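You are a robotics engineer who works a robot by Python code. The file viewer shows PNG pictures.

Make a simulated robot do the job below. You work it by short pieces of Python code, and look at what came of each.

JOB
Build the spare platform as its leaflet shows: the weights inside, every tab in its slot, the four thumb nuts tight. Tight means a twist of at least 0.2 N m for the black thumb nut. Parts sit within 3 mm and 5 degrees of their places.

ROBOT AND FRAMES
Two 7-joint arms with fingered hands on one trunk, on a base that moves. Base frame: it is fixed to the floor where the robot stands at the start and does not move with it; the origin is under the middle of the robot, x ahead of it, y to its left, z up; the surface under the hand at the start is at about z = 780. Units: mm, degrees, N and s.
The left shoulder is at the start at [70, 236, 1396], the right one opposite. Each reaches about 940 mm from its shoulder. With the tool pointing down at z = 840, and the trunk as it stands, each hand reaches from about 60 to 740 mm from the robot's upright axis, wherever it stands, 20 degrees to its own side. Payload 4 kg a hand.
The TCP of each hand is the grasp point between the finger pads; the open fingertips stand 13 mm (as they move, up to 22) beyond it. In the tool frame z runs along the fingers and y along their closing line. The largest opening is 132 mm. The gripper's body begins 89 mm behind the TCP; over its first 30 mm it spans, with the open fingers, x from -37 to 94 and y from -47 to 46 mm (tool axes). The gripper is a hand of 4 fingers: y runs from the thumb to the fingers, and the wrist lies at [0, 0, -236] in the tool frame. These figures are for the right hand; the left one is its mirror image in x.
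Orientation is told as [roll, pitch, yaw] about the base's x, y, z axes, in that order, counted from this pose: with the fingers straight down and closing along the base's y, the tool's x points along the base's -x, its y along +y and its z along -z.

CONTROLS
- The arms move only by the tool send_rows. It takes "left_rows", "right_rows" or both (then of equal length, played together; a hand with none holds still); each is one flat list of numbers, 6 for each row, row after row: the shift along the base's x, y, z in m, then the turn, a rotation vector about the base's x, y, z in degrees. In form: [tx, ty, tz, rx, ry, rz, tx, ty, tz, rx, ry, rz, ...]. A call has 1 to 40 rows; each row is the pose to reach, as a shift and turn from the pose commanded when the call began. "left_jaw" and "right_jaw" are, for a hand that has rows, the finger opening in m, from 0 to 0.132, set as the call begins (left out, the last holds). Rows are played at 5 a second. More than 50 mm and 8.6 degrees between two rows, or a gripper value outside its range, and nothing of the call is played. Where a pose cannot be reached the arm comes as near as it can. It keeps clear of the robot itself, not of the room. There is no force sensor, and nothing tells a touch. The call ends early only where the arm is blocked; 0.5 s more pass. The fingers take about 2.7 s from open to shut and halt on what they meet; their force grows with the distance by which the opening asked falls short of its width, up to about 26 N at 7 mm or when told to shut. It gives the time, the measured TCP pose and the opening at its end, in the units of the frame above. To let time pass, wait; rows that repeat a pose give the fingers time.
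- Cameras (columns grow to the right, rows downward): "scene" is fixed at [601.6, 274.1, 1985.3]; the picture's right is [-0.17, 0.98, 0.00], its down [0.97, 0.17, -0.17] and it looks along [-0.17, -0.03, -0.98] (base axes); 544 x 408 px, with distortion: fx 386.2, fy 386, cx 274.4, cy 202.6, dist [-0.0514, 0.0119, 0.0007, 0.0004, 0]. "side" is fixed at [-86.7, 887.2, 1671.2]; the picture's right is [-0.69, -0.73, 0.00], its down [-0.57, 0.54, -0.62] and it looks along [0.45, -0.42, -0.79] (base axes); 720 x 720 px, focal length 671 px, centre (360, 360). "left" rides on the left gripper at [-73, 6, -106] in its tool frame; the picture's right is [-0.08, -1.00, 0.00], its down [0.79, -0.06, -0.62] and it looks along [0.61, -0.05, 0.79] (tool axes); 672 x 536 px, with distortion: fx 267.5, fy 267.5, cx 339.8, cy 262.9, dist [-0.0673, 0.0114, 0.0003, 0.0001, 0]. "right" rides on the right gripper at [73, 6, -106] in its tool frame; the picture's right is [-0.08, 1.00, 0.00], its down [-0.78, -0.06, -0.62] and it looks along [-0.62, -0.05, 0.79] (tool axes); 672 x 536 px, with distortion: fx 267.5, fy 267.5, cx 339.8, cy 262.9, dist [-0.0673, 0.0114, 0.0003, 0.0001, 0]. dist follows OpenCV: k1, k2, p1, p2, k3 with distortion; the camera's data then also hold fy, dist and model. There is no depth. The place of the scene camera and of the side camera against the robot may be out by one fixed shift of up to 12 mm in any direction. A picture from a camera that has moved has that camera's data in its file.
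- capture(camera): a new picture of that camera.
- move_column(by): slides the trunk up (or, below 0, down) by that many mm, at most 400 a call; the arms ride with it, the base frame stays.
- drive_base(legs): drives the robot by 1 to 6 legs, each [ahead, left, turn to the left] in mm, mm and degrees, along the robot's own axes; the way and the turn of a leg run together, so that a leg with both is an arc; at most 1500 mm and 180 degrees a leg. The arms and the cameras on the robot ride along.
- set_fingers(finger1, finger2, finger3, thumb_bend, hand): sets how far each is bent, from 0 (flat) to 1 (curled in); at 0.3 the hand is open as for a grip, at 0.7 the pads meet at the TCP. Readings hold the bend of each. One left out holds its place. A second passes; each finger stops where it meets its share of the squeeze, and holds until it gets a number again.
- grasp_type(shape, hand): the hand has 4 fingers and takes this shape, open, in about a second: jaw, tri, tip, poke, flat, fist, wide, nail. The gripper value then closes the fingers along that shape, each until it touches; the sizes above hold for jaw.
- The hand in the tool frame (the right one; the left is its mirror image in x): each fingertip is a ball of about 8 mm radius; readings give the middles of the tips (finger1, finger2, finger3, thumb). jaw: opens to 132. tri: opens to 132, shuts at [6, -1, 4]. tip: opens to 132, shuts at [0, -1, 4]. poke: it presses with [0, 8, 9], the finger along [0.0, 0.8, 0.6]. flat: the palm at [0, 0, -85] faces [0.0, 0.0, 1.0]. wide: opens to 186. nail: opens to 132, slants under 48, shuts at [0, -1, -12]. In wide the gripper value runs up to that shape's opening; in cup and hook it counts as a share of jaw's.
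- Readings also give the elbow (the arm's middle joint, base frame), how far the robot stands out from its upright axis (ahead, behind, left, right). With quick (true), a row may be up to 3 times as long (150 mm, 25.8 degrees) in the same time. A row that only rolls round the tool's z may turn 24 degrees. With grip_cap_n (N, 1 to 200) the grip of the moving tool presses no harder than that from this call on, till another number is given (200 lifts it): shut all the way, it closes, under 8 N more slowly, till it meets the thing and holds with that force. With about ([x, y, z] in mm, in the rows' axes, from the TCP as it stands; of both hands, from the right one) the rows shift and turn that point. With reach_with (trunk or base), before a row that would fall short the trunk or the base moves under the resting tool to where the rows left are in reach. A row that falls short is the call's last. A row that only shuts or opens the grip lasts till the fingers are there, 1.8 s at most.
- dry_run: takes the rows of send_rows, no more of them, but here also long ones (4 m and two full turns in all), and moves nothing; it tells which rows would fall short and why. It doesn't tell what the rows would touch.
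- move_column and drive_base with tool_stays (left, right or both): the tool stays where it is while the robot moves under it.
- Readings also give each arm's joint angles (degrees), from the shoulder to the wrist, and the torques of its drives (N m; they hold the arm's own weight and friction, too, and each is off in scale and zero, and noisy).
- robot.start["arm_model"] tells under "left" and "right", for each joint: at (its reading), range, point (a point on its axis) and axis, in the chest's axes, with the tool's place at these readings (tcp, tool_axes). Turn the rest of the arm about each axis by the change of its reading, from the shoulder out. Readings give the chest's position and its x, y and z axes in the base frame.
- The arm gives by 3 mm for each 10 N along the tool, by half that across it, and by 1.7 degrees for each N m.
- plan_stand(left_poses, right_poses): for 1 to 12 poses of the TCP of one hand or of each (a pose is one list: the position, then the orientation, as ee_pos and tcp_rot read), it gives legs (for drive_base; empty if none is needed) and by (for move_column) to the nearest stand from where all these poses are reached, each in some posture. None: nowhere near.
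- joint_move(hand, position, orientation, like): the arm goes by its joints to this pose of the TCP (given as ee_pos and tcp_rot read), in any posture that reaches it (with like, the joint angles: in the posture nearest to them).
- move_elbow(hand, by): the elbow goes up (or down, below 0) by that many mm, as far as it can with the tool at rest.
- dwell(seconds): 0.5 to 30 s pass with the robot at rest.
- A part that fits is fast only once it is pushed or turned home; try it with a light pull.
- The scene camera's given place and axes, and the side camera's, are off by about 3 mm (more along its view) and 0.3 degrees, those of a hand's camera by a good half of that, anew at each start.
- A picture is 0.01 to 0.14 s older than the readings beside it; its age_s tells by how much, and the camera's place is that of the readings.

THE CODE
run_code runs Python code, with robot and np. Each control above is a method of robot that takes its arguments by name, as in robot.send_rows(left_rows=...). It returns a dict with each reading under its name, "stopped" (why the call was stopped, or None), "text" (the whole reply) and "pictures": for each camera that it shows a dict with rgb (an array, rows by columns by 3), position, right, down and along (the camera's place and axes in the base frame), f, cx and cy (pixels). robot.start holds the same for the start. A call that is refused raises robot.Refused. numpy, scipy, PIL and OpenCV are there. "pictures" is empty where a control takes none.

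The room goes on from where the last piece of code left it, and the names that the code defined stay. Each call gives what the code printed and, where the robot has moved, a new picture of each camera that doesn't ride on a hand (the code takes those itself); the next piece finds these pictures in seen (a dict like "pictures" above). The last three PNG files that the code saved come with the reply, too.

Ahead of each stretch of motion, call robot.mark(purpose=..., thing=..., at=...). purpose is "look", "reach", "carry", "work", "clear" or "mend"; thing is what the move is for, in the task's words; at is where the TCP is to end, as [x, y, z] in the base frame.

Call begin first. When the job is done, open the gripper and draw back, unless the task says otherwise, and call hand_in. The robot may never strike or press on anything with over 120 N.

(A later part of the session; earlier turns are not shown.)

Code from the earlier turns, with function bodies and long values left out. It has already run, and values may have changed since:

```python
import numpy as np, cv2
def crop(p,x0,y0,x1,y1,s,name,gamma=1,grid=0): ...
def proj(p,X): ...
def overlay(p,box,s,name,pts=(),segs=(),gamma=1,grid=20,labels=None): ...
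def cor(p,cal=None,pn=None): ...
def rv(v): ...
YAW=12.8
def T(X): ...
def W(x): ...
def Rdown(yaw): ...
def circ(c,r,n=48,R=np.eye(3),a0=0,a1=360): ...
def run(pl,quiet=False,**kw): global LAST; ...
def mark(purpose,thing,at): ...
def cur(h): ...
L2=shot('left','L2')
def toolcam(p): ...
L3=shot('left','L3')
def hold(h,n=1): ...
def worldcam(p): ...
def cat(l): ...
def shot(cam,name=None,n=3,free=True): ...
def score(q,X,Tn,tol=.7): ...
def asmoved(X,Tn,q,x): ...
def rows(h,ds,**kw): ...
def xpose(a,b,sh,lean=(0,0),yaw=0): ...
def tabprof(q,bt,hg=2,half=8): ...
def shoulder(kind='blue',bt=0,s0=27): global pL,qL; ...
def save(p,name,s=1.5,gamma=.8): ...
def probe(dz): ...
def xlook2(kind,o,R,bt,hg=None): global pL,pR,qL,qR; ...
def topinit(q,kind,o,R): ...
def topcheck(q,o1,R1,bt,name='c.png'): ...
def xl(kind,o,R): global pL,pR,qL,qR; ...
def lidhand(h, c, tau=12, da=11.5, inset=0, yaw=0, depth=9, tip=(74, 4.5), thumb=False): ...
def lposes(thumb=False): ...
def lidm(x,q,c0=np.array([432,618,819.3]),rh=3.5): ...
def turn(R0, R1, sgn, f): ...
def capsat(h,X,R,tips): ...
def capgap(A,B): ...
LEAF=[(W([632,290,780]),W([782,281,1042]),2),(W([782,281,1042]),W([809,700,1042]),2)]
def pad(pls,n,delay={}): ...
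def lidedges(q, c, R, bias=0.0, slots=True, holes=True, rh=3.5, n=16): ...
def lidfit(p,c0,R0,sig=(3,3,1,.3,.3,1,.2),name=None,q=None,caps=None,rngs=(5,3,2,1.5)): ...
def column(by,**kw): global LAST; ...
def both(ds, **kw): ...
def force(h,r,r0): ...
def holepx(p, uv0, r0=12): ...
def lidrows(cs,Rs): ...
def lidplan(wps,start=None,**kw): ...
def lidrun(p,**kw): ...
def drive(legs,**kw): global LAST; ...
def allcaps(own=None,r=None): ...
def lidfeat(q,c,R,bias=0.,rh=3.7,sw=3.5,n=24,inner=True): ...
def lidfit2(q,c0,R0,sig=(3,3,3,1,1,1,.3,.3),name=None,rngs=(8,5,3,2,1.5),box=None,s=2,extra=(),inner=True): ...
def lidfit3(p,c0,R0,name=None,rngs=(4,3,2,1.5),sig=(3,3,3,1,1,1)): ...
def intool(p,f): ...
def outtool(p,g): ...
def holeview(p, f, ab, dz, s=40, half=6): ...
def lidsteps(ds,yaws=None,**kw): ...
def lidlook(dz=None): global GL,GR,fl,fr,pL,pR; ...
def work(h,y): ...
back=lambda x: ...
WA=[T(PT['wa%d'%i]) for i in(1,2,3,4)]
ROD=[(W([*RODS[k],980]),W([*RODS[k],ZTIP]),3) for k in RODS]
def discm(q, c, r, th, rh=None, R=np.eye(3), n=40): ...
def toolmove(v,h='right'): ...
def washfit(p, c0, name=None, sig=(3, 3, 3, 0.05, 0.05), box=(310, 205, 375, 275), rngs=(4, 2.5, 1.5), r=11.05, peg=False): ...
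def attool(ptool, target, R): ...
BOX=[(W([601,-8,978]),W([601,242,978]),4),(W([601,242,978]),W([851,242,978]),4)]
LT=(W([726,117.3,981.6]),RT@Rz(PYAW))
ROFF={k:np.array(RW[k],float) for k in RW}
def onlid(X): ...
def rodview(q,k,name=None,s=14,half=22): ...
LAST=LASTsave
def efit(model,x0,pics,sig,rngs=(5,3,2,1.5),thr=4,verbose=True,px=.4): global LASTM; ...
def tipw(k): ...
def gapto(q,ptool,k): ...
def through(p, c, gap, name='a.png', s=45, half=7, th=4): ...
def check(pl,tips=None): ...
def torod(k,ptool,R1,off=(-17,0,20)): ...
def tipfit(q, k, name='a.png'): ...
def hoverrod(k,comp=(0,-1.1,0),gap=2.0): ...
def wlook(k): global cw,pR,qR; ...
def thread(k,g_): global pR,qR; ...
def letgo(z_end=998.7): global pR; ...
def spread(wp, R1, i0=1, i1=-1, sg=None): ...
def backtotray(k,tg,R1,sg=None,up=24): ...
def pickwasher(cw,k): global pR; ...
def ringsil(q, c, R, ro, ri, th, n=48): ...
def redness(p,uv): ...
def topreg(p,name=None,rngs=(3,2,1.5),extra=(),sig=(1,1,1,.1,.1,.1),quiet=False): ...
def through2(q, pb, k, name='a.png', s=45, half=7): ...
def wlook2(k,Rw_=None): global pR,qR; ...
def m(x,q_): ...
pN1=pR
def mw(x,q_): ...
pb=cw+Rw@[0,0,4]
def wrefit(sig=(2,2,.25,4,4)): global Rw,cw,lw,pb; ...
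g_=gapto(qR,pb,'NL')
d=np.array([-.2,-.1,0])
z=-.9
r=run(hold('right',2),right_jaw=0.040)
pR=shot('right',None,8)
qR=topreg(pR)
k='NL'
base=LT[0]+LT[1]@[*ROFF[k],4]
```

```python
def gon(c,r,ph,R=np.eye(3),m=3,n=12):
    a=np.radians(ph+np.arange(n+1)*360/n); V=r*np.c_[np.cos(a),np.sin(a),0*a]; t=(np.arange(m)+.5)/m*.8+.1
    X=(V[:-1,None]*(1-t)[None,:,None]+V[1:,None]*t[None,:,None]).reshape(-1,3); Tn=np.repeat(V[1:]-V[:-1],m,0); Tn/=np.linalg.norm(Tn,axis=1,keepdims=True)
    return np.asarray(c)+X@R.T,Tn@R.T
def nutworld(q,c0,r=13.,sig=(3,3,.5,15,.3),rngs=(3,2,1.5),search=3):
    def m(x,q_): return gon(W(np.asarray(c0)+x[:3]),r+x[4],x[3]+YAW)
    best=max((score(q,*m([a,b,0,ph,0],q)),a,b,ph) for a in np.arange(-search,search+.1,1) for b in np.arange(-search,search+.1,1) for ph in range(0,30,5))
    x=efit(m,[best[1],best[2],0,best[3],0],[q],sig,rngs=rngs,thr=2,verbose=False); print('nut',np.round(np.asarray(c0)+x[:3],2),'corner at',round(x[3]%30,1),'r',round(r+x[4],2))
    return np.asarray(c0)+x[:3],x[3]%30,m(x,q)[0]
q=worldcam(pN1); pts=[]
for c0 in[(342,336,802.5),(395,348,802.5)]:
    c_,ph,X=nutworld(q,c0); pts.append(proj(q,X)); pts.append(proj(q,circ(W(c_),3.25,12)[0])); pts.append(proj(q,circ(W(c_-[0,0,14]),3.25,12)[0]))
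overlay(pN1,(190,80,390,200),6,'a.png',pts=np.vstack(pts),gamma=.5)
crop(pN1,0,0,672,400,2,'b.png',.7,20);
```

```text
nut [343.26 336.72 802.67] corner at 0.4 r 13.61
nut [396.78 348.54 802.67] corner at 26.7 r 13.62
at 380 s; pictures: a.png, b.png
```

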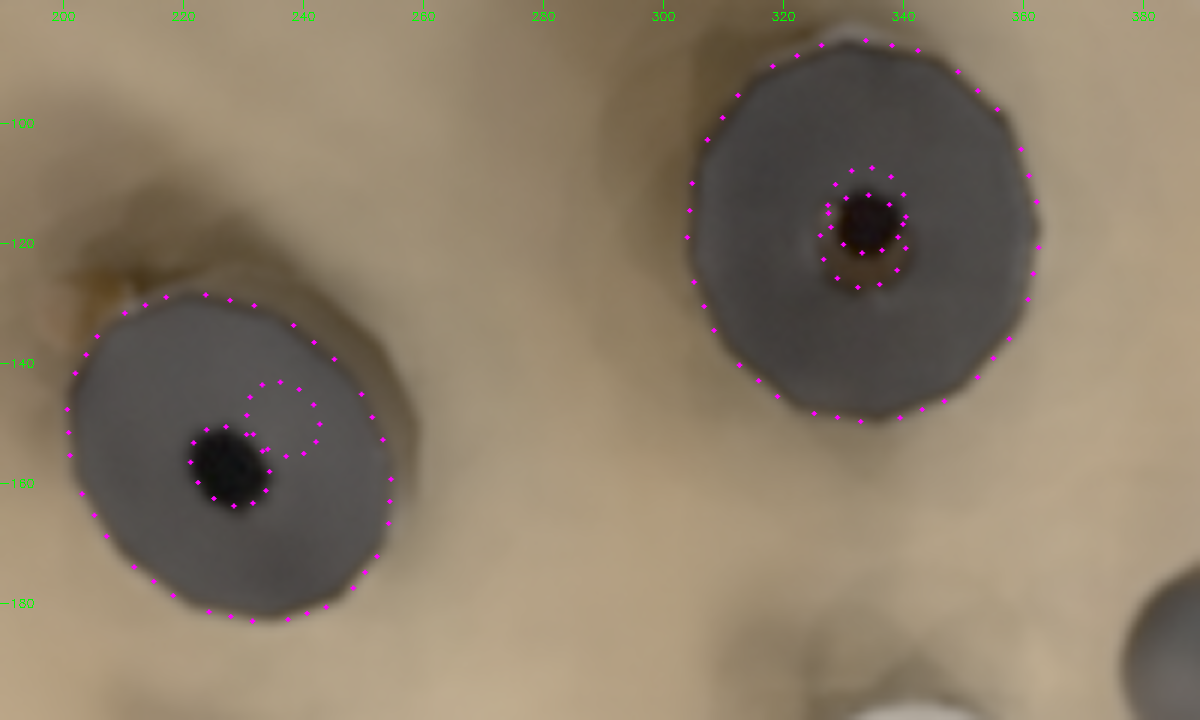

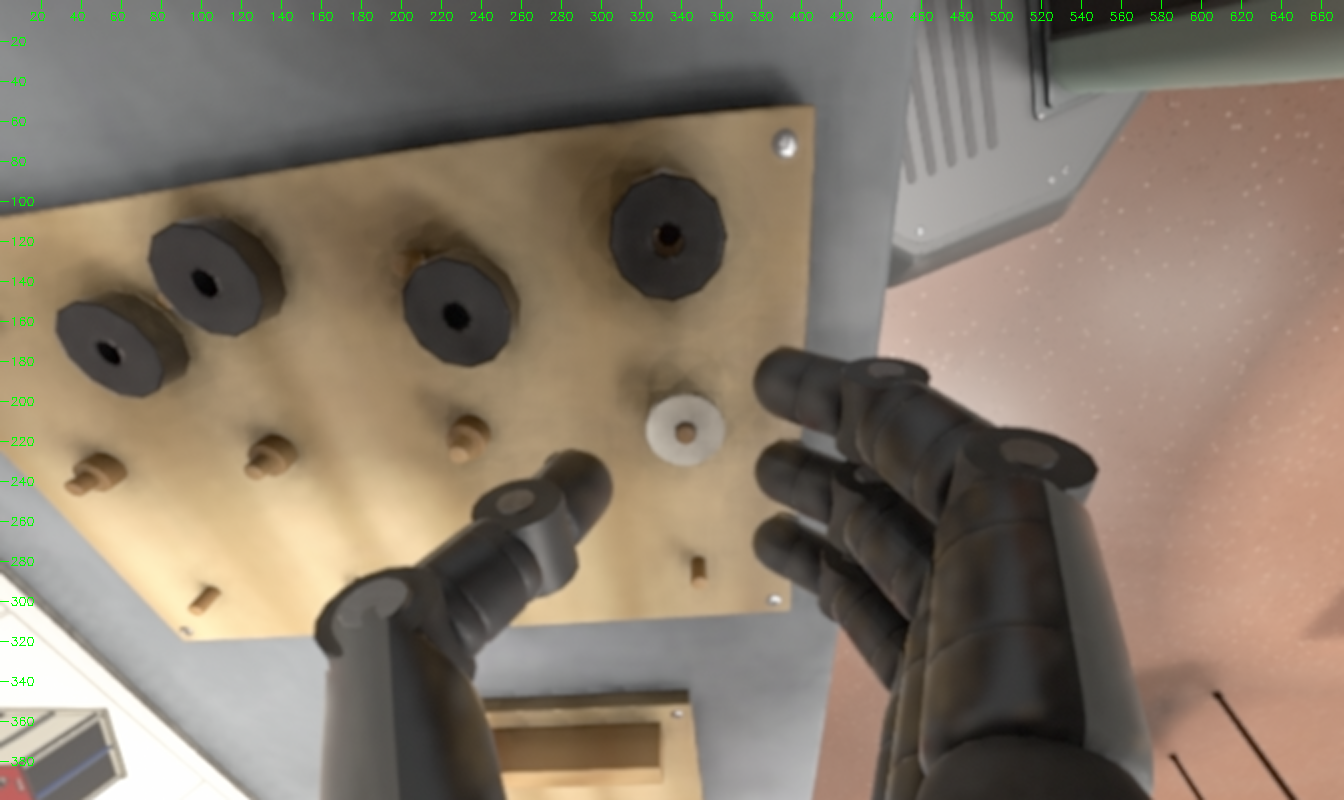

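```python
q=worldcam(pN1); pts=[]; NUT=[]
for c0 in[(343,336.5,803),(396.5,348.5,803),(456,333,803),(494,346,803)]:
    c_,ph,X=nutworld(q,c0,r=13.5,sig=(3,3,.3,15,.1),search=4); NUT.append((c_,ph)); pts.append(proj(q,X))
for b in(333,386,439):
  for a in (342.7,408.7,474.6,540.5):
    pts.append(proj(q,np.array([W([a+.7,b+.5,z]) for z in(788.5,794,800)])))
overlay(pN1,(0,90,280,320),4,'a.png',pts=np.vstack(pts),gamma=.5);
print(LEAF, ROD, BOX)
```

```text
nut [343.24 336.66 803.06] corner at 0.3 r 13.57
nut [396.61 348.44 803.07] corner at 26.7 r 13.58
nut [456.59 333.55 803.05] corner at 1.0 r 13.56
nut [494.75 346.72 803.05] corner at 29.8 r 13.56
[(array([552.05, 422.81, 780.  ]), array([ 700.31,  447.27, 1042.  ]), 2), (array([ 700.31,  447.27, 1042.  ]), array([ 633.81,  861.84, 1042.  ]), 2)] [(array([777.49, 214.99, 980.  ]), array([777.49, 214.99, 998.9 ]), 3), (array([742.24, 371.06, 980.  ]), array([742.24, 371.06, 998.9 ]), 3), (array([621.42, 179.74, 980.  ]), array([621.42, 179.74, 998.9 ]), 3), (array([586.17, 335.81, 980.  ]), array([586.17, 335.81, 998.9 ]), 3)] [(array([587.84, 125.35, 978.  ]), array([532.45, 369.14, 978.  ]), 4), (array([532.45, 369.14, 978.  ]), array([776.24, 424.52, 978.  ]), 4)]
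at 380 s; pictures: a.png
```

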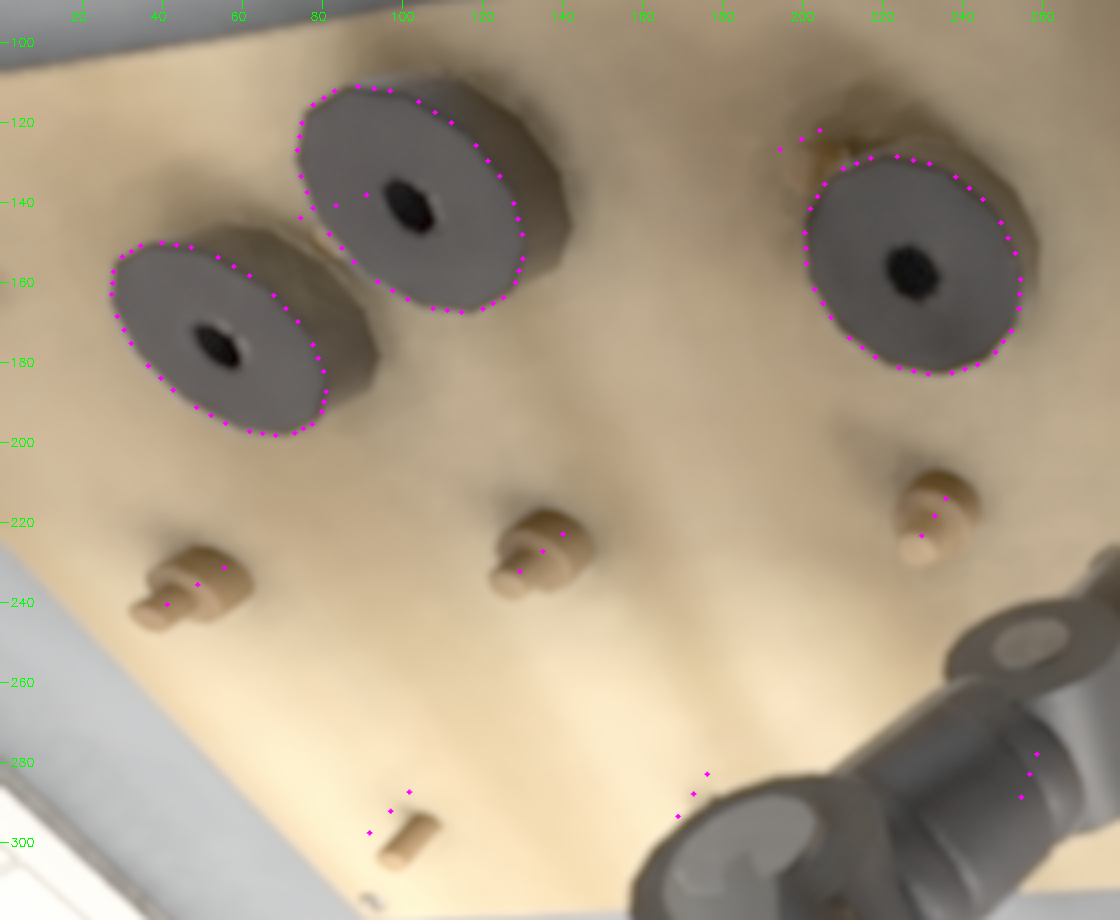

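```python
NUT=[(np.array(c_),ph) for c_,ph in[((342.7,335.9,803.),.3),((396.1,347.6,803.),26.7),((456.1,332.7,803.),1.),((494.3,345.9,803.),29.8)]]
PEG=[(W([a,336,788]),W([a,336,799]),2.6) for a in(408.7,474.6,540.5)]+[(W([a,386,788]),W([a,386,793]),5.5) for a in(342.7,408.7,474.6,540.5)]+[(W([a,386,788]),W([a,386,801]),2.7) for a in(342.7,408.7,474.6,540.5)]
def tipsat(w,wo=None):
    wo=w if wo is None else wo
    return [[23,wo/2+8.5,5],[0,w/2+8.5,5],[-23,wo/2+8.5,5],[0,-w/2-9,4]]
def nutgap(i,yaw,left,wo=14):
    c_=NUT[i][0]; ob=PEG+[(W(NUT[j][0]*[1,1,0]+[0,0,795]),W(NUT[j][0]*[1,1,0]+[0,0,797]),13.5) for j in left if j!=i]
    return min(capgap(ob,capsat('right',W(c_+[0,0,2]),Rdown(yaw),tipsat(*w))[:12]) for w in[(38,),(26,),(26,wo)])
for i,left in[(0,[0,1,2,3]),(1,[1,2,3]),(2,[2,3]),(3,[2,3]),(2,[2]),(3,[3])]:
    print(i,left,[(y,round(nutgap(i,y,left),1)) for y in range(-30,256,10) if nutgap(i,y,left)>0])
```

```text
0 [0, 1, 2, 3] [(-20, np.float64(0.9)), (-10, np.float64(5.2)), (0, np.float64(4.0)), (10, np.float64(5.7)), (20, np.float64(3.9)), (30, np.float64(0.1)), (40, np.float64(0.4)), (50, np.float64(3.0)), (60, np.float64(7.2)), (70, np.float64(10.6)), (80, np.float64(7.9)), (90, np.float64(4.9)), (100, np.float64(3.5)), (110, np.float64(4.1)), (120, np.float64(6.4)), (130, np.float64(10.0)), (140, np.float64(14.3)), (150, np.float64(16.0)), (160, np.float64(12.4)), (170, np.float64(9.6)), (180, np.float64(8.4)), (190, np.float64(9.6)), (200, np.float64(9.9)), (210, np.float64(6.8)), (220, np.float64(3.2))]
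1 [1, 2, 3] [(-30, np.float64(0.3)), (0, np.float64(1.3)), (80, np.float64(0.5)), (90, np.float64(3.5)), (100, np.float64(6.4)), (110, np.float64(9.3)), (120, np.float64(10.1)), (130, np.float64(7.1)), (140, np.float64(4.3)), (150, np.float64(1.7)), (190, np.float64(1.2))]
2 [2, 3] [(20, np.float64(1.4)), (30, np.float64(4.9)), (40, np.float64(0.6)), (60, np.float64(1.0)), (150, np.float64(4.4)), (160, np.float64(9.0)), (170, np.float64(11.0)), (180, np.float64(7.8)), (190, np.float64(4.5)), (200, np.float64(0.6))]
3 [2, 3] [(-30, np.float64(1.2)), (10, np.float64(3.8)), (20, np.float64(0.6)), (200, np.float64(1.4)), (210, np.float64(1.1)), (230, np.float64(0.1)), (240, np.float64(4.9)), (250, np.float64(3.5))]
2 [2] [(0, np.float64(1.4)), (10, np.float64(4.2)), (20, np.float64(5.7)), (30, np.float64(4.9)), (40, np.float64(0.6)), (60, np.float64(1.0)), (140, np.float64(2.8)), (150, np.float64(6.0)), (160, np.float64(9.0)), (170, np.float64(11.0)), (180, np.float64(7.8)), (190, np.float64(4.5)), (200, np.float64(1.5))]
3 [3] [(-30, np.float64(1.2)), (10, np.float64(3.8)), (20, np.float64(1.6)), (30, np.float64(1.2)), (200, np.float64(1.4)), (210, np.float64(1.1)), (230, np.float64(0.1)), (240, np.float64(4.9)), (250, np.float64(5.3))]
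at 380 s; pictures: none, as the robot has not moved
```

```python
Rn=Rdown(165); tg=attool([0,-.3,0],NUT[0][0]+[0,0,30],Rn)-[-.8,2.8,0]
pl=backtotray('NL',tg,Rn); check(pl)
mark('reach','black thumb nut',NUT[0][0]+[0,0,2])
r=run(pl); print(r['right_fingertips'])
def nutmodel(x,q_,held=True):
    R=rv([x[3],x[4],0]); c=x[:3]; X,Tn=gon(c,13.5,x[5],R); loc=(X-c)@R; a=np.degrees(np.arctan2(loc[:,1],loc[:,0]))
    ok=(np.abs(np.abs(a)-90)>35) if held else np.ones(len(X),bool)
    Xb,_=gon(c+R@[0,0,14],13.5,x[5],R); okb=(np.abs(a)<55)
    Xh,Th=circ(c,3.25,16,R)
    return np.vstack([X[ok],Xb[okb],Xh]),np.vstack([Tn[ok],Tn[okb],Th])
def nutfit(p,x0,sig=(3,3,1,3,3,10),name='b.png',held=True,rngs=(3,2,1.5,1.2),search=2):
    q=toolcam(p); x0=np.array(x0,float); m=lambda x,q_:nutmodel(x,q_,held)
    if search:
        best=max((score(q,*m(x0+[a,b,0,0,0,ph],q)),a,b,ph) for a in np.arange(-search,search+.1,1) for b in np.arange(-search,search+.1,1) for ph in range(-15,15,5))
        x0=x0+[best[1],best[2],0,0,0,best[3]]
    x=efit(m,x0,[q],sig,rngs=rngs,thr=1.2,verbose=False); e,n,okk,w=LASTM[0]; res=np.abs(((proj(q,m(x,q)[0])-e)*n).sum(1))[okk]
    print('nut in tool',np.round(x[:3],2),'lean',np.round(x[3:5],1),'corner',round(x[5]%30,1),'n',int(okk.sum()),'med',round(np.median(res),2))
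    if name:
        u=proj(q,x[:3]+[0,0,4])[0].astype(int); overlay(p,(u[0]-42,u[1]-42,u[0]+42,u[1]+42),9,name,pts=proj(q,m(x,q)[0]),gamma=.5)
    return x
pR=shot('right',None,8); c0=pR['Rt'].T@(W(NUT[0][0])-pR['tcp']); print(c0)
xn=nutfit(pR,np.r_[c0,0,0,15],sig=(3,3,.6,.05,.05,10),held=False); crop(pR,200,100,480,330,3,'a.png',.7,20);
```

```text
16 every row is in reach leaflet 95 box/rods [18, 23, 33, 37, 46, 63, 88, 98, 110, 126, 139, 147, 151, 154, 156, 156]
right t 384.2 at [343.55 336.76 833.5 ] err [0.12 3.95 0.5 ] [-0.07  0.12 -0.1 ] w 39.5
    q [67.7, 2.9, -126.3, 95.2, -54.3, -25.3, -53.8] tau [14.74, -0.12, 5.98, 4.67, -0.04, 0.03, -0.01] elb [ 494.  148. 1306.]
[[23.2, 28.1, 5.2], [0.0, 28.3, 4.5], [-23.2, 28.2, 4.9], [0.1, -29.5, 2.9]]
[-1.62  1.83 29.98]
Traceback (most recent call last):
  File "code252", line 22, in <module>
    xn=nutfit(pR,np.r_[c0,0,0,15],sig=(3,3,.6,.05,.05,10),held=False); crop(pR,200,100,480,330,3,'a.png',.7,20);
  File "code252", line 16, in nutfit
    x=efit(m,x0,[q],sig,rngs=rngs,thr=1.2,verbose=False); e,n,okk,w=LASTM[0]; res=np.abs(((proj(q,m(x,q)[0])-e)*n).sum(1))[okk]
  File "code212", line 12, in efit
    s=least_squares(f,x,x_scale=np.minimum(sig,1)); x=s.x
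  File "code212", line 10, in f
    d=np.concatenate([(((proj(p,model(x,p)[0])-e)*n).sum(1)*w)[ok]/px for p,(e,n,ok,w) in zip(pics,M)])
                         ~~~~~~~~~~~~~~~~~~~~~^~
ValueError: operands could not be broadcast together with shapes (62,2) (63,2)
at 384 s; pictures: scene, side
```

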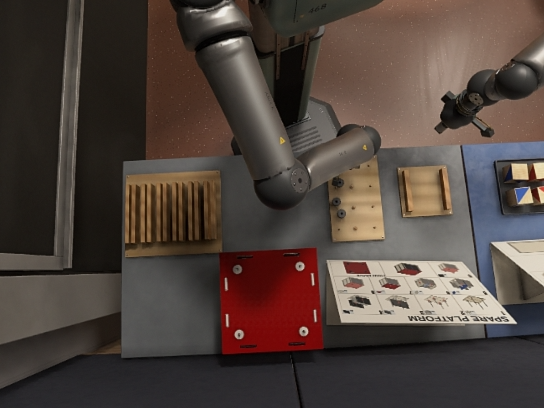

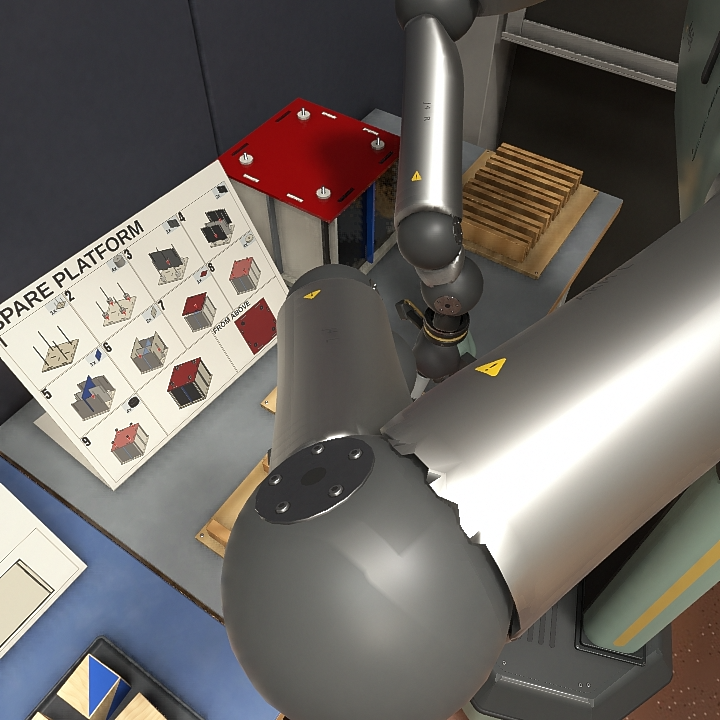

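```python
def nutmodel(x,q_,held=True,ph0=None):
    R=rv([x[3],x[4],0]); c=x[:3]; X,Tn=gon(c,13.5,x[5],R); L,_=gon([0,0,0],13.5,x[5] if ph0 is None else ph0); a=np.degrees(np.arctan2(L[:,1],L[:,0]))
    ok=(np.abs(np.abs(a)-90)>35) if held else np.ones(len(X),bool)
    Xb,_=gon(c+R@[0,0,14],13.5,x[5],R); okb=(np.abs(a)<55)
    Xh,Th=circ(c,3.25,16,R)
    return np.vstack([X[ok],Xb[okb],Xh]),np.vstack([Tn[ok],Tn[okb],Th])
def nutfit(p,x0,sig=(3,3,1,3,3,10),name='b.png',held=True,rngs=(3,2,1.5,1.2),search=2):
    q=toolcam(p); x0=np.array(x0,float)
    if search:
        best=max((score(q,*nutmodel(x0+[a,b,0,0,0,ph],q,held)),a,b,ph) for a in np.arange(-search,search+.1,1) for b in np.arange(-search,search+.1,1) for ph in range(-15,15,5))
        x0=x0+[best[1],best[2],0,0,0,best[3]]
    m=lambda x,q_:nutmodel(x,q_,held,x0[5])
    x=efit(m,x0,[q],sig,rngs=rngs,thr=1.2,verbose=False); e,n,okk,w=LASTM[0]; res=np.abs(((proj(q,m(x,q)[0])-e)*n).sum(1))[okk]
    print('nut in tool',np.round(x[:3],2),'lean',np.round(x[3:5],1),'corner',round(x[5]%30,1),'n',int(okk.sum()),'med',round(np.median(res),2))
    if name:
        u=proj(q,x[:3]+[0,0,4])[0].astype(int); overlay(p,(u[0]-42,u[1]-42,u[0]+42,u[1]+42),9,name,pts=proj(q,m(x,q)[0]),gamma=.5)
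    return x
xn=nutfit(pR,np.r_[c0,0,0,15],sig=(3,3,.6,.05,.05,10),held=False); crop(pR,200,100,480,330,3,'a.png',.7,20);
```

```text
nut in tool [-3.63  1.2  30.56] lean [-0.  0.] corner 16.0 n 54 med 0.27
at 384 s; pictures: b.png, a.png
```

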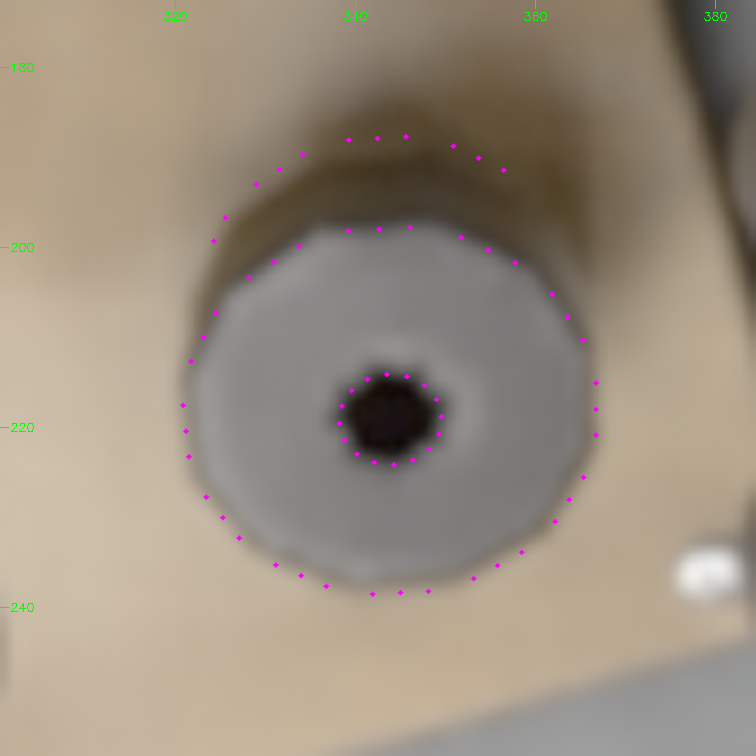

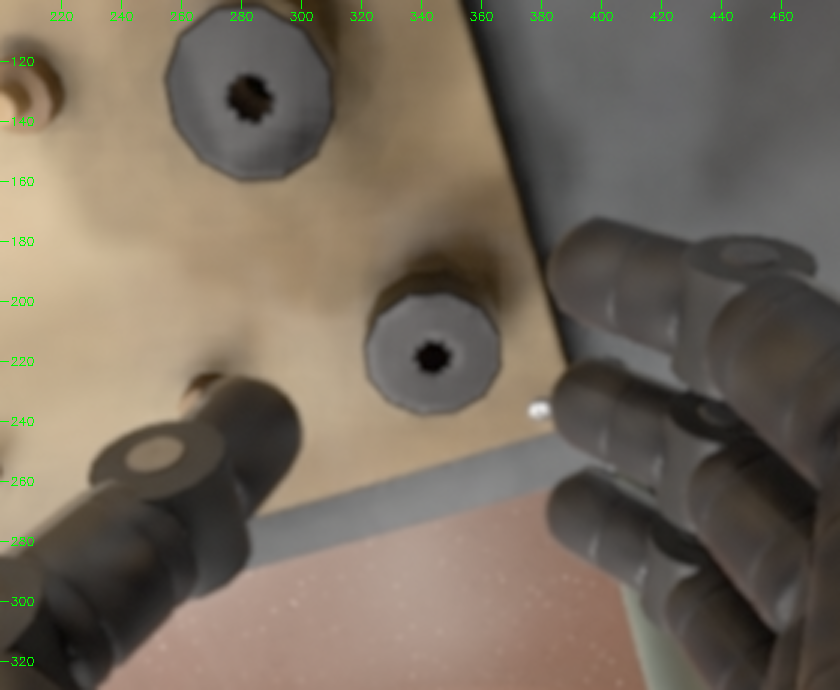

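```python
pN2=pR; qa,qb=worldcam(pN1),worldcam(pN2)
for c0_,ph0 in[((343,336.5,804),.3),((396.5,348.5,804),26.7),((456.5,333.5,804),1)]:
    def m(x,q_): return gon(W(np.asarray(c0_)+x[:3]),13.3+x[4],x[3]+YAW)
    x=efit(m,[0,0,0,ph0,0],[qa,qb],(3,3,4,10,.6),rngs=(4,3,2,1.5),thr=2); print(np.asarray(c0_)+x[:3],13.3+x[4])
    if c0_[0]<350: c1,ph1,r1=np.asarray(c0_)+x[:3],x[3],13.3+x[4]
    if c0_[0]>450: c3,ph3,r3=np.asarray(c0_)+x[:3],x[3],13.3+x[4]
overlay(pN2,(305,175,385,255),9,'a.png',pts=np.vstack([proj(qb,gon(W(c1-[0,0,t]),r1,ph1+YAW)[0]) for t in(0,10,14)]),gamma=.5)
overlay(pN1,(60,95,160,185),8,'b.png',pts=np.vstack([proj(qa,gon(W(c3-[0,0,t]),r3,ph3+YAW)[0]) for t in(0,10,14)]),gamma=.5)
crop(pN2,0,0,672,400,2,'c.png',.7,20);
```

```text
fit [ 0.06 -0.31  2.6   0.33 -0.18] +- [0.05 0.05 0.16 1.17 0.03] n [36, 36] med px 0.21
[343.06 336.19 806.6 ] 13.120342830252977
fit [-1.47 -0.58  3.07 27.16 -0.38] +- [0.05 0.06 0.17 1.28 0.04] n [34, 36] med px 0.32
[395.03 347.92 807.07] 12.924927457445404
fit [-0.61 -0.07 -0.18  0.87  0.18] +- [2.09 0.34 2.35 1.56 0.24] n [36, 0] med px 0.15
[455.89 333.43 803.82] 13.476319306574844
at 384 s; pictures: a.png, b.png, c.png
```

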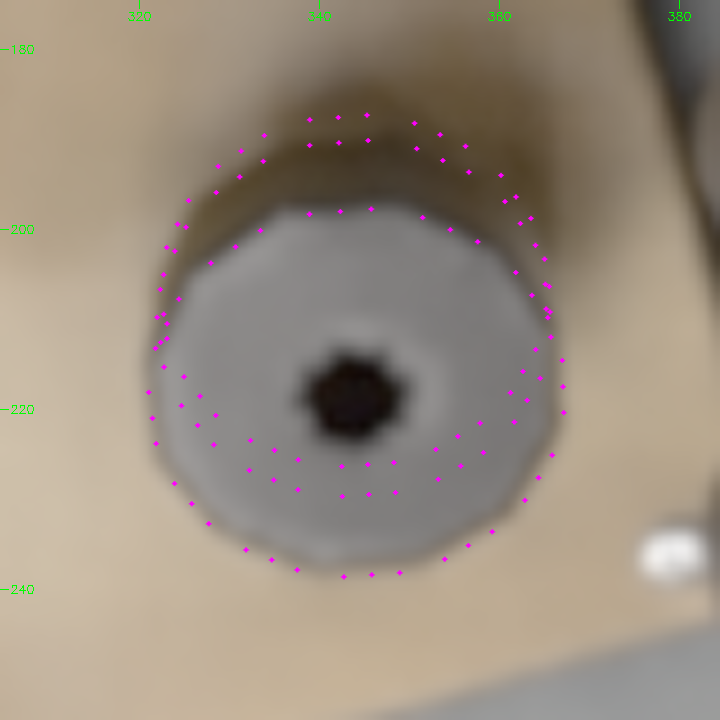

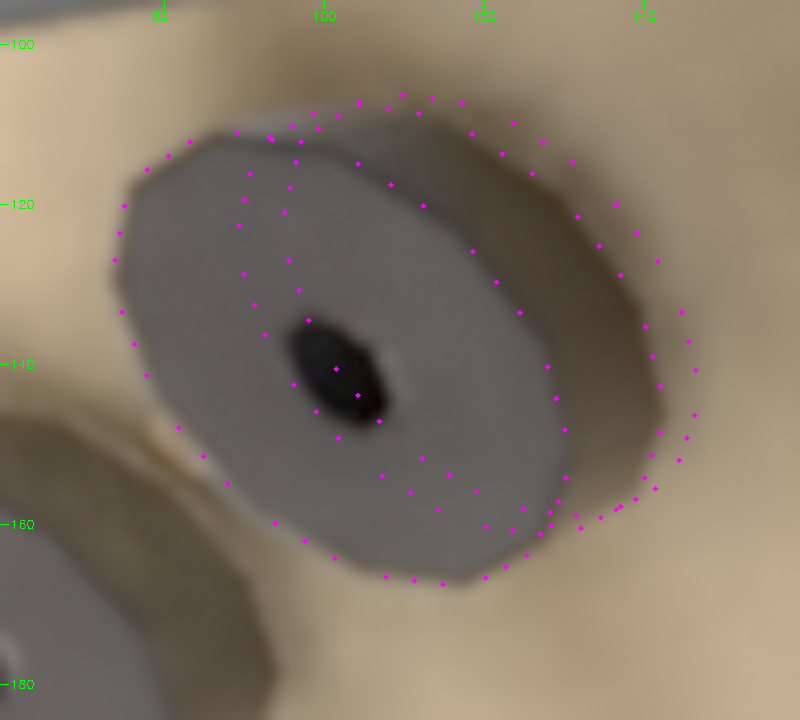

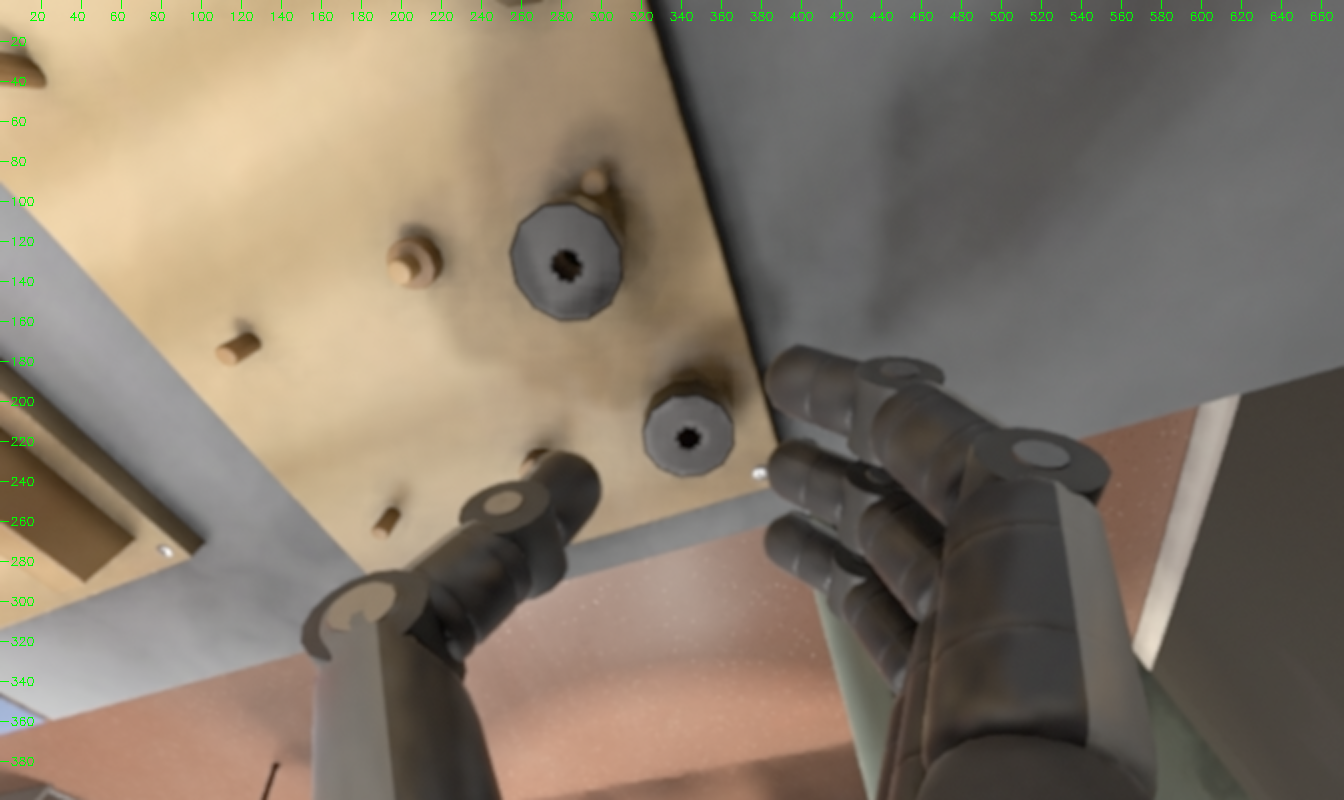

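```python
pL=shot('left',None,8); q=worldcam(pL); print(T(q['position']),T(q['along']))
for c_,ph in NUT: print(proj(q,W(c_)))
crop(pL,0,0,672,536,1.5,'a.png',.7,40)
ps=shot('side',None,8); crop(ps,95,380,165,470,10,'b.png',.8,0)
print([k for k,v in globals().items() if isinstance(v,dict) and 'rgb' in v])
```

```text
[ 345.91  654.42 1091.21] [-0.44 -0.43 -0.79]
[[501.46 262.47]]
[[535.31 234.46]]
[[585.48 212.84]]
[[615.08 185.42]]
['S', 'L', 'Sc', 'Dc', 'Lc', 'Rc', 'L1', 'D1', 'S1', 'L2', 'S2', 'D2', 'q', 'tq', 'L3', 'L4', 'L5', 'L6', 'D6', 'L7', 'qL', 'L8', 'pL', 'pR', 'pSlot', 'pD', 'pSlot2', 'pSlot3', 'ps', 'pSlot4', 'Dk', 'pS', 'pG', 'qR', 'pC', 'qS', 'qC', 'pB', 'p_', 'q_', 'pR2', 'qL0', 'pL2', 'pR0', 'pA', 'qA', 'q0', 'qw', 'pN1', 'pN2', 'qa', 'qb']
at 384 s; pictures: a.png, b.png
```

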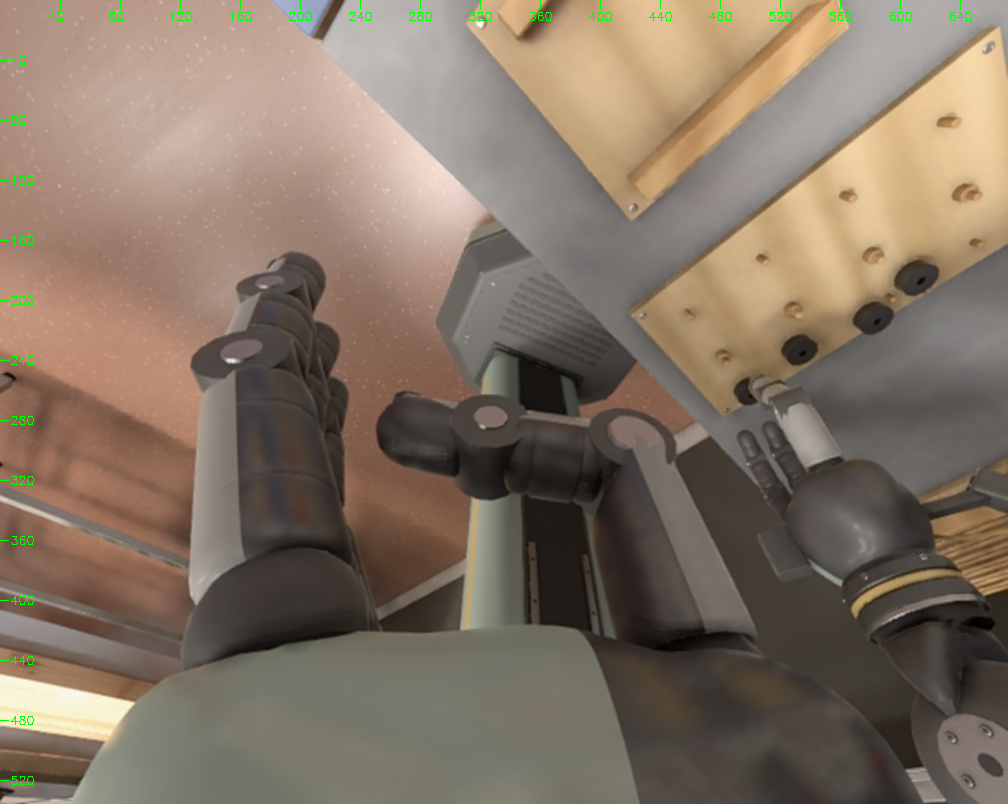

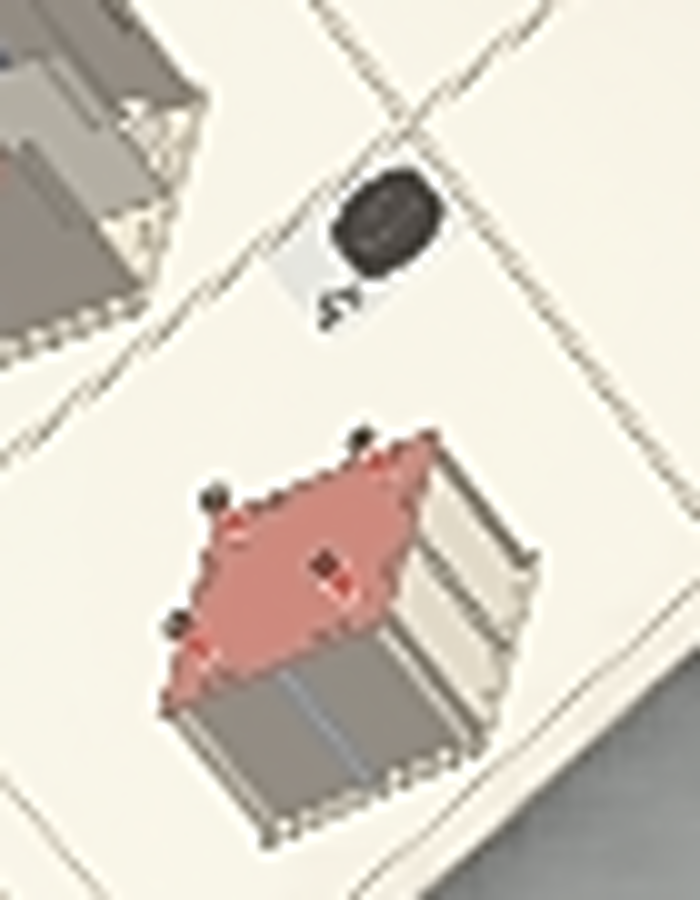

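```python
q=worldcam(pL); pts=[]
for c_ in[(395,347.9,806.8),(455.3,333.3,806.8),(493.3,346,806.8)]:
    for t,r_ in((0,13),(10,13)): pts.append(proj(q,circ(W(np.array(c_)-[0,0,t]),r_,12)[0]))
crop(pL,515,110,672,255,7,'a.png',.6,20)
for n_ in ['L','L1','L2','L3','L4','L5','L6','L7','L8','D1','D2','D6','Dk','Lc','Rc','Dc']:
    p_=globals()[n_]; print(n_,p_.get('cam'),np.round(T(p_['position'])),np.round(T(p_['along']),2))
```

```text
L left [ 483.  372. 1216.] [-0.61  0.09 -0.79]
L1 left [ 519.  479. 1216.] [-0.62  0.03 -0.79]
L2 left [243. 364. 953.] [ 0.76  0.52 -0.39]
L3 left [259. 357. 866.] [ 0.65  0.67 -0.36]
L4 left [259. 358. 865.] [ 0.65  0.68 -0.36]
L5 left [258. 360. 899.] [ 0.65  0.67 -0.36]
L6 left [ 720.  116. 1099.] [ 0.67 -0.65 -0.36]
L7 left [ 720.  117. 1100.] [ 0.67 -0.65 -0.36]
L8 left [ 723.  122. 1080.] [ 0.67 -0.65 -0.36]
D1 side [ 112.  884. 1671.] [ 0.34 -0.51 -0.79]
D2 side [ 112.  884. 1671.] [ 0.34 -0.51 -0.79]
D6 side [ 112.  884. 1671.] [ 0.34 -0.51 -0.79]
Dk side [ 112.  884. 1671.] [ 0.34 -0.51 -0.79]
Lc left [ 483.  373. 1217.] [-0.61  0.09 -0.79]
Rc right [ 416.  -14. 1254.] [ 0.59 -0.18 -0.79]
Dc side [ 116.  883. 1661.] [ 0.34 -0.51 -0.79]
at 384 s; pictures: a.png
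```

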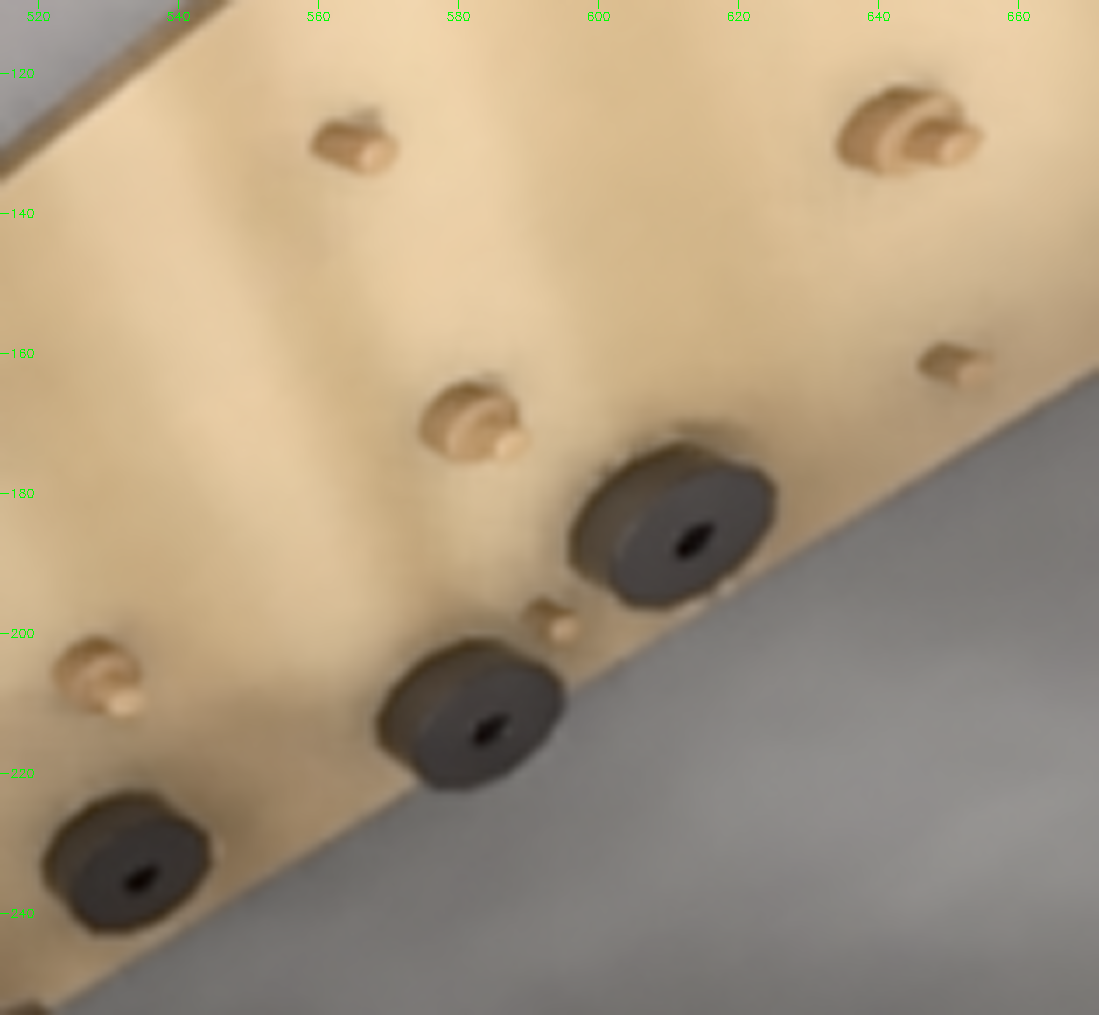

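```python
for n_,nm in(('L3','a.png'),('L2','b.png')):
    p_=globals()[n_]; uv=proj(p_,np.array([W(c_) for c_,_ in NUT])); print(n_,uv.round())
    x0,y0=np.clip(uv.min(0)-45,0,None).astype(int); x1,y1=np.clip(uv.max(0)+45,0,[672,536]).astype(int)
    if x1>x0+10 and y1>y0+10: crop(p_,x0,y0,x1,y1,min(8,1100/(x1-x0),1000/(y1-y0)),nm,.6,20)
```

```text
L3 [[ 68.  58.]
 [ 96. 167.]
 [ 50. 197.]
 [ 76. 226.]]
L2 [[179.  25.]
 [188. 116.]
 [158. 162.]
 [172. 192.]]
at 384 s; pictures: a.png, b.png
```

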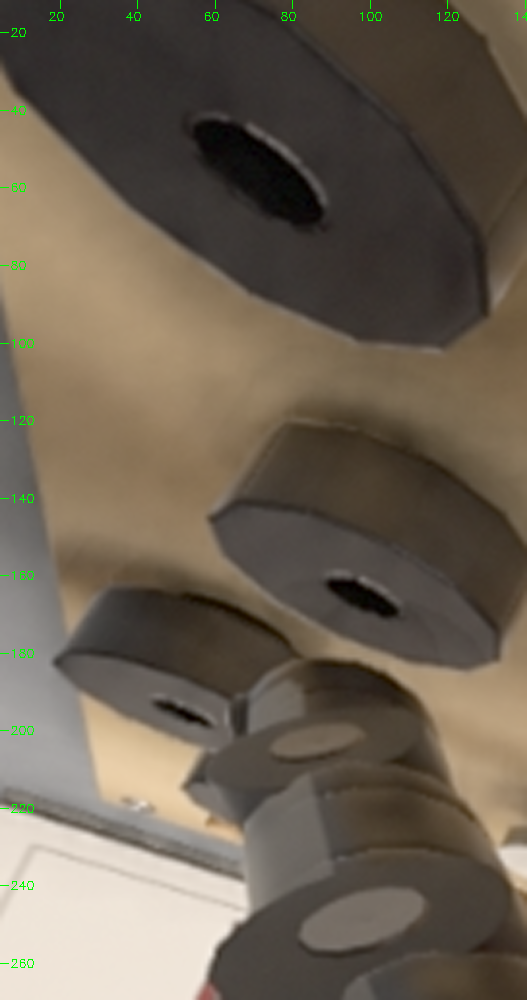

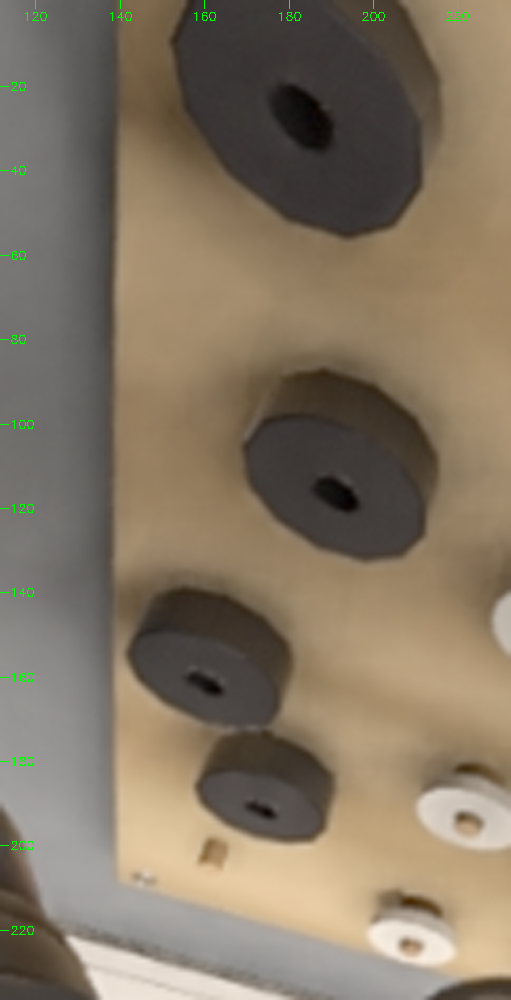

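```python
PICS=[cor(L2) if 'tcp' not in L2 else worldcam(L2), cor(L3) if 'tcp' not in L3 else worldcam(L3), worldcam(pN1), worldcam(pN2), worldcam(pL)]
for i,p_ in enumerate(PICS): p_['ix']=i
VIS={0:[0,1,2,3],1:[0,1],2:[0,1,2,3],3:[0,1],4:[1,2,3]}
N0=np.array([[343,336,0.3],[396,348,26.7],[456,333.3,1],[494,346.3,29.8]])
def mb(x,q_):
    i=q_['ix']; parts=[]
    for j in VIS[i]:
        c=W([N0[j,0]+x[2+2*j],N0[j,1]+x[3+2*j],804+x[0]]); parts.append(gon(c,13.2+x[1],N0[j,2]+YAW)); parts.append(circ(c,3.35,10))
    for j in {0:[1,2,3],2:[0]}.get(i,[]): parts.append(circ(W(WA[j]),11.05,24))
    X,Tn=cat(parts); return asmoved(X,Tn,q_,x[10+6*i:16+6*i])
x=efit(mb,np.zeros(40),PICS,[4,.6]+[2]*8+[1,1,1,.15,.15,.15]*5,rngs=(6,4,3,2,1.5),thr=2,verbose=False)
print('z',804+x[0],'r',13.2+x[1]); print(N0[:,:2]+x[2:10].reshape(4,2)); print(x[10:].reshape(5,6).round(2))
overlay(PICS[1],(10,10,150,210),5,'a.png',pts=proj(PICS[1],mb(x,PICS[1])[0]),gamma=.5)
overlay(PICS[0],(130,0,270,235),4.5,'b.png',pts=proj(PICS[0],mb(x,PICS[0])[0]),gamma=.5)
overlay(PICS[3],(245,90,385,250),6,'c.png',pts=proj(PICS[3],mb(x,PICS[3])[0]),gamma=.5);
```

```text
z 802.8956291469859 r 13.44979969455065
[[342.62 335.95]
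 [395.69 347.7 ]
 [455.13 332.82]
 [492.95 345.84]]
[[ 0.25 -0.7  -0.75 -0.05 -0.14 -0.11]
 [ 0.98 -0.41  0.01 -0.01 -0.01  0.07]
 [-0.45 -0.68 -1.08  0.07  0.06 -0.04]
 [ 0.89 -1.05 -0.8  -0.01 -0.   -0.1 ]
 [ 0.45 -0.34 -0.31 -0.    0.02  0.06]]
at 384 s; pictures: a.png, b.png, c.png
```

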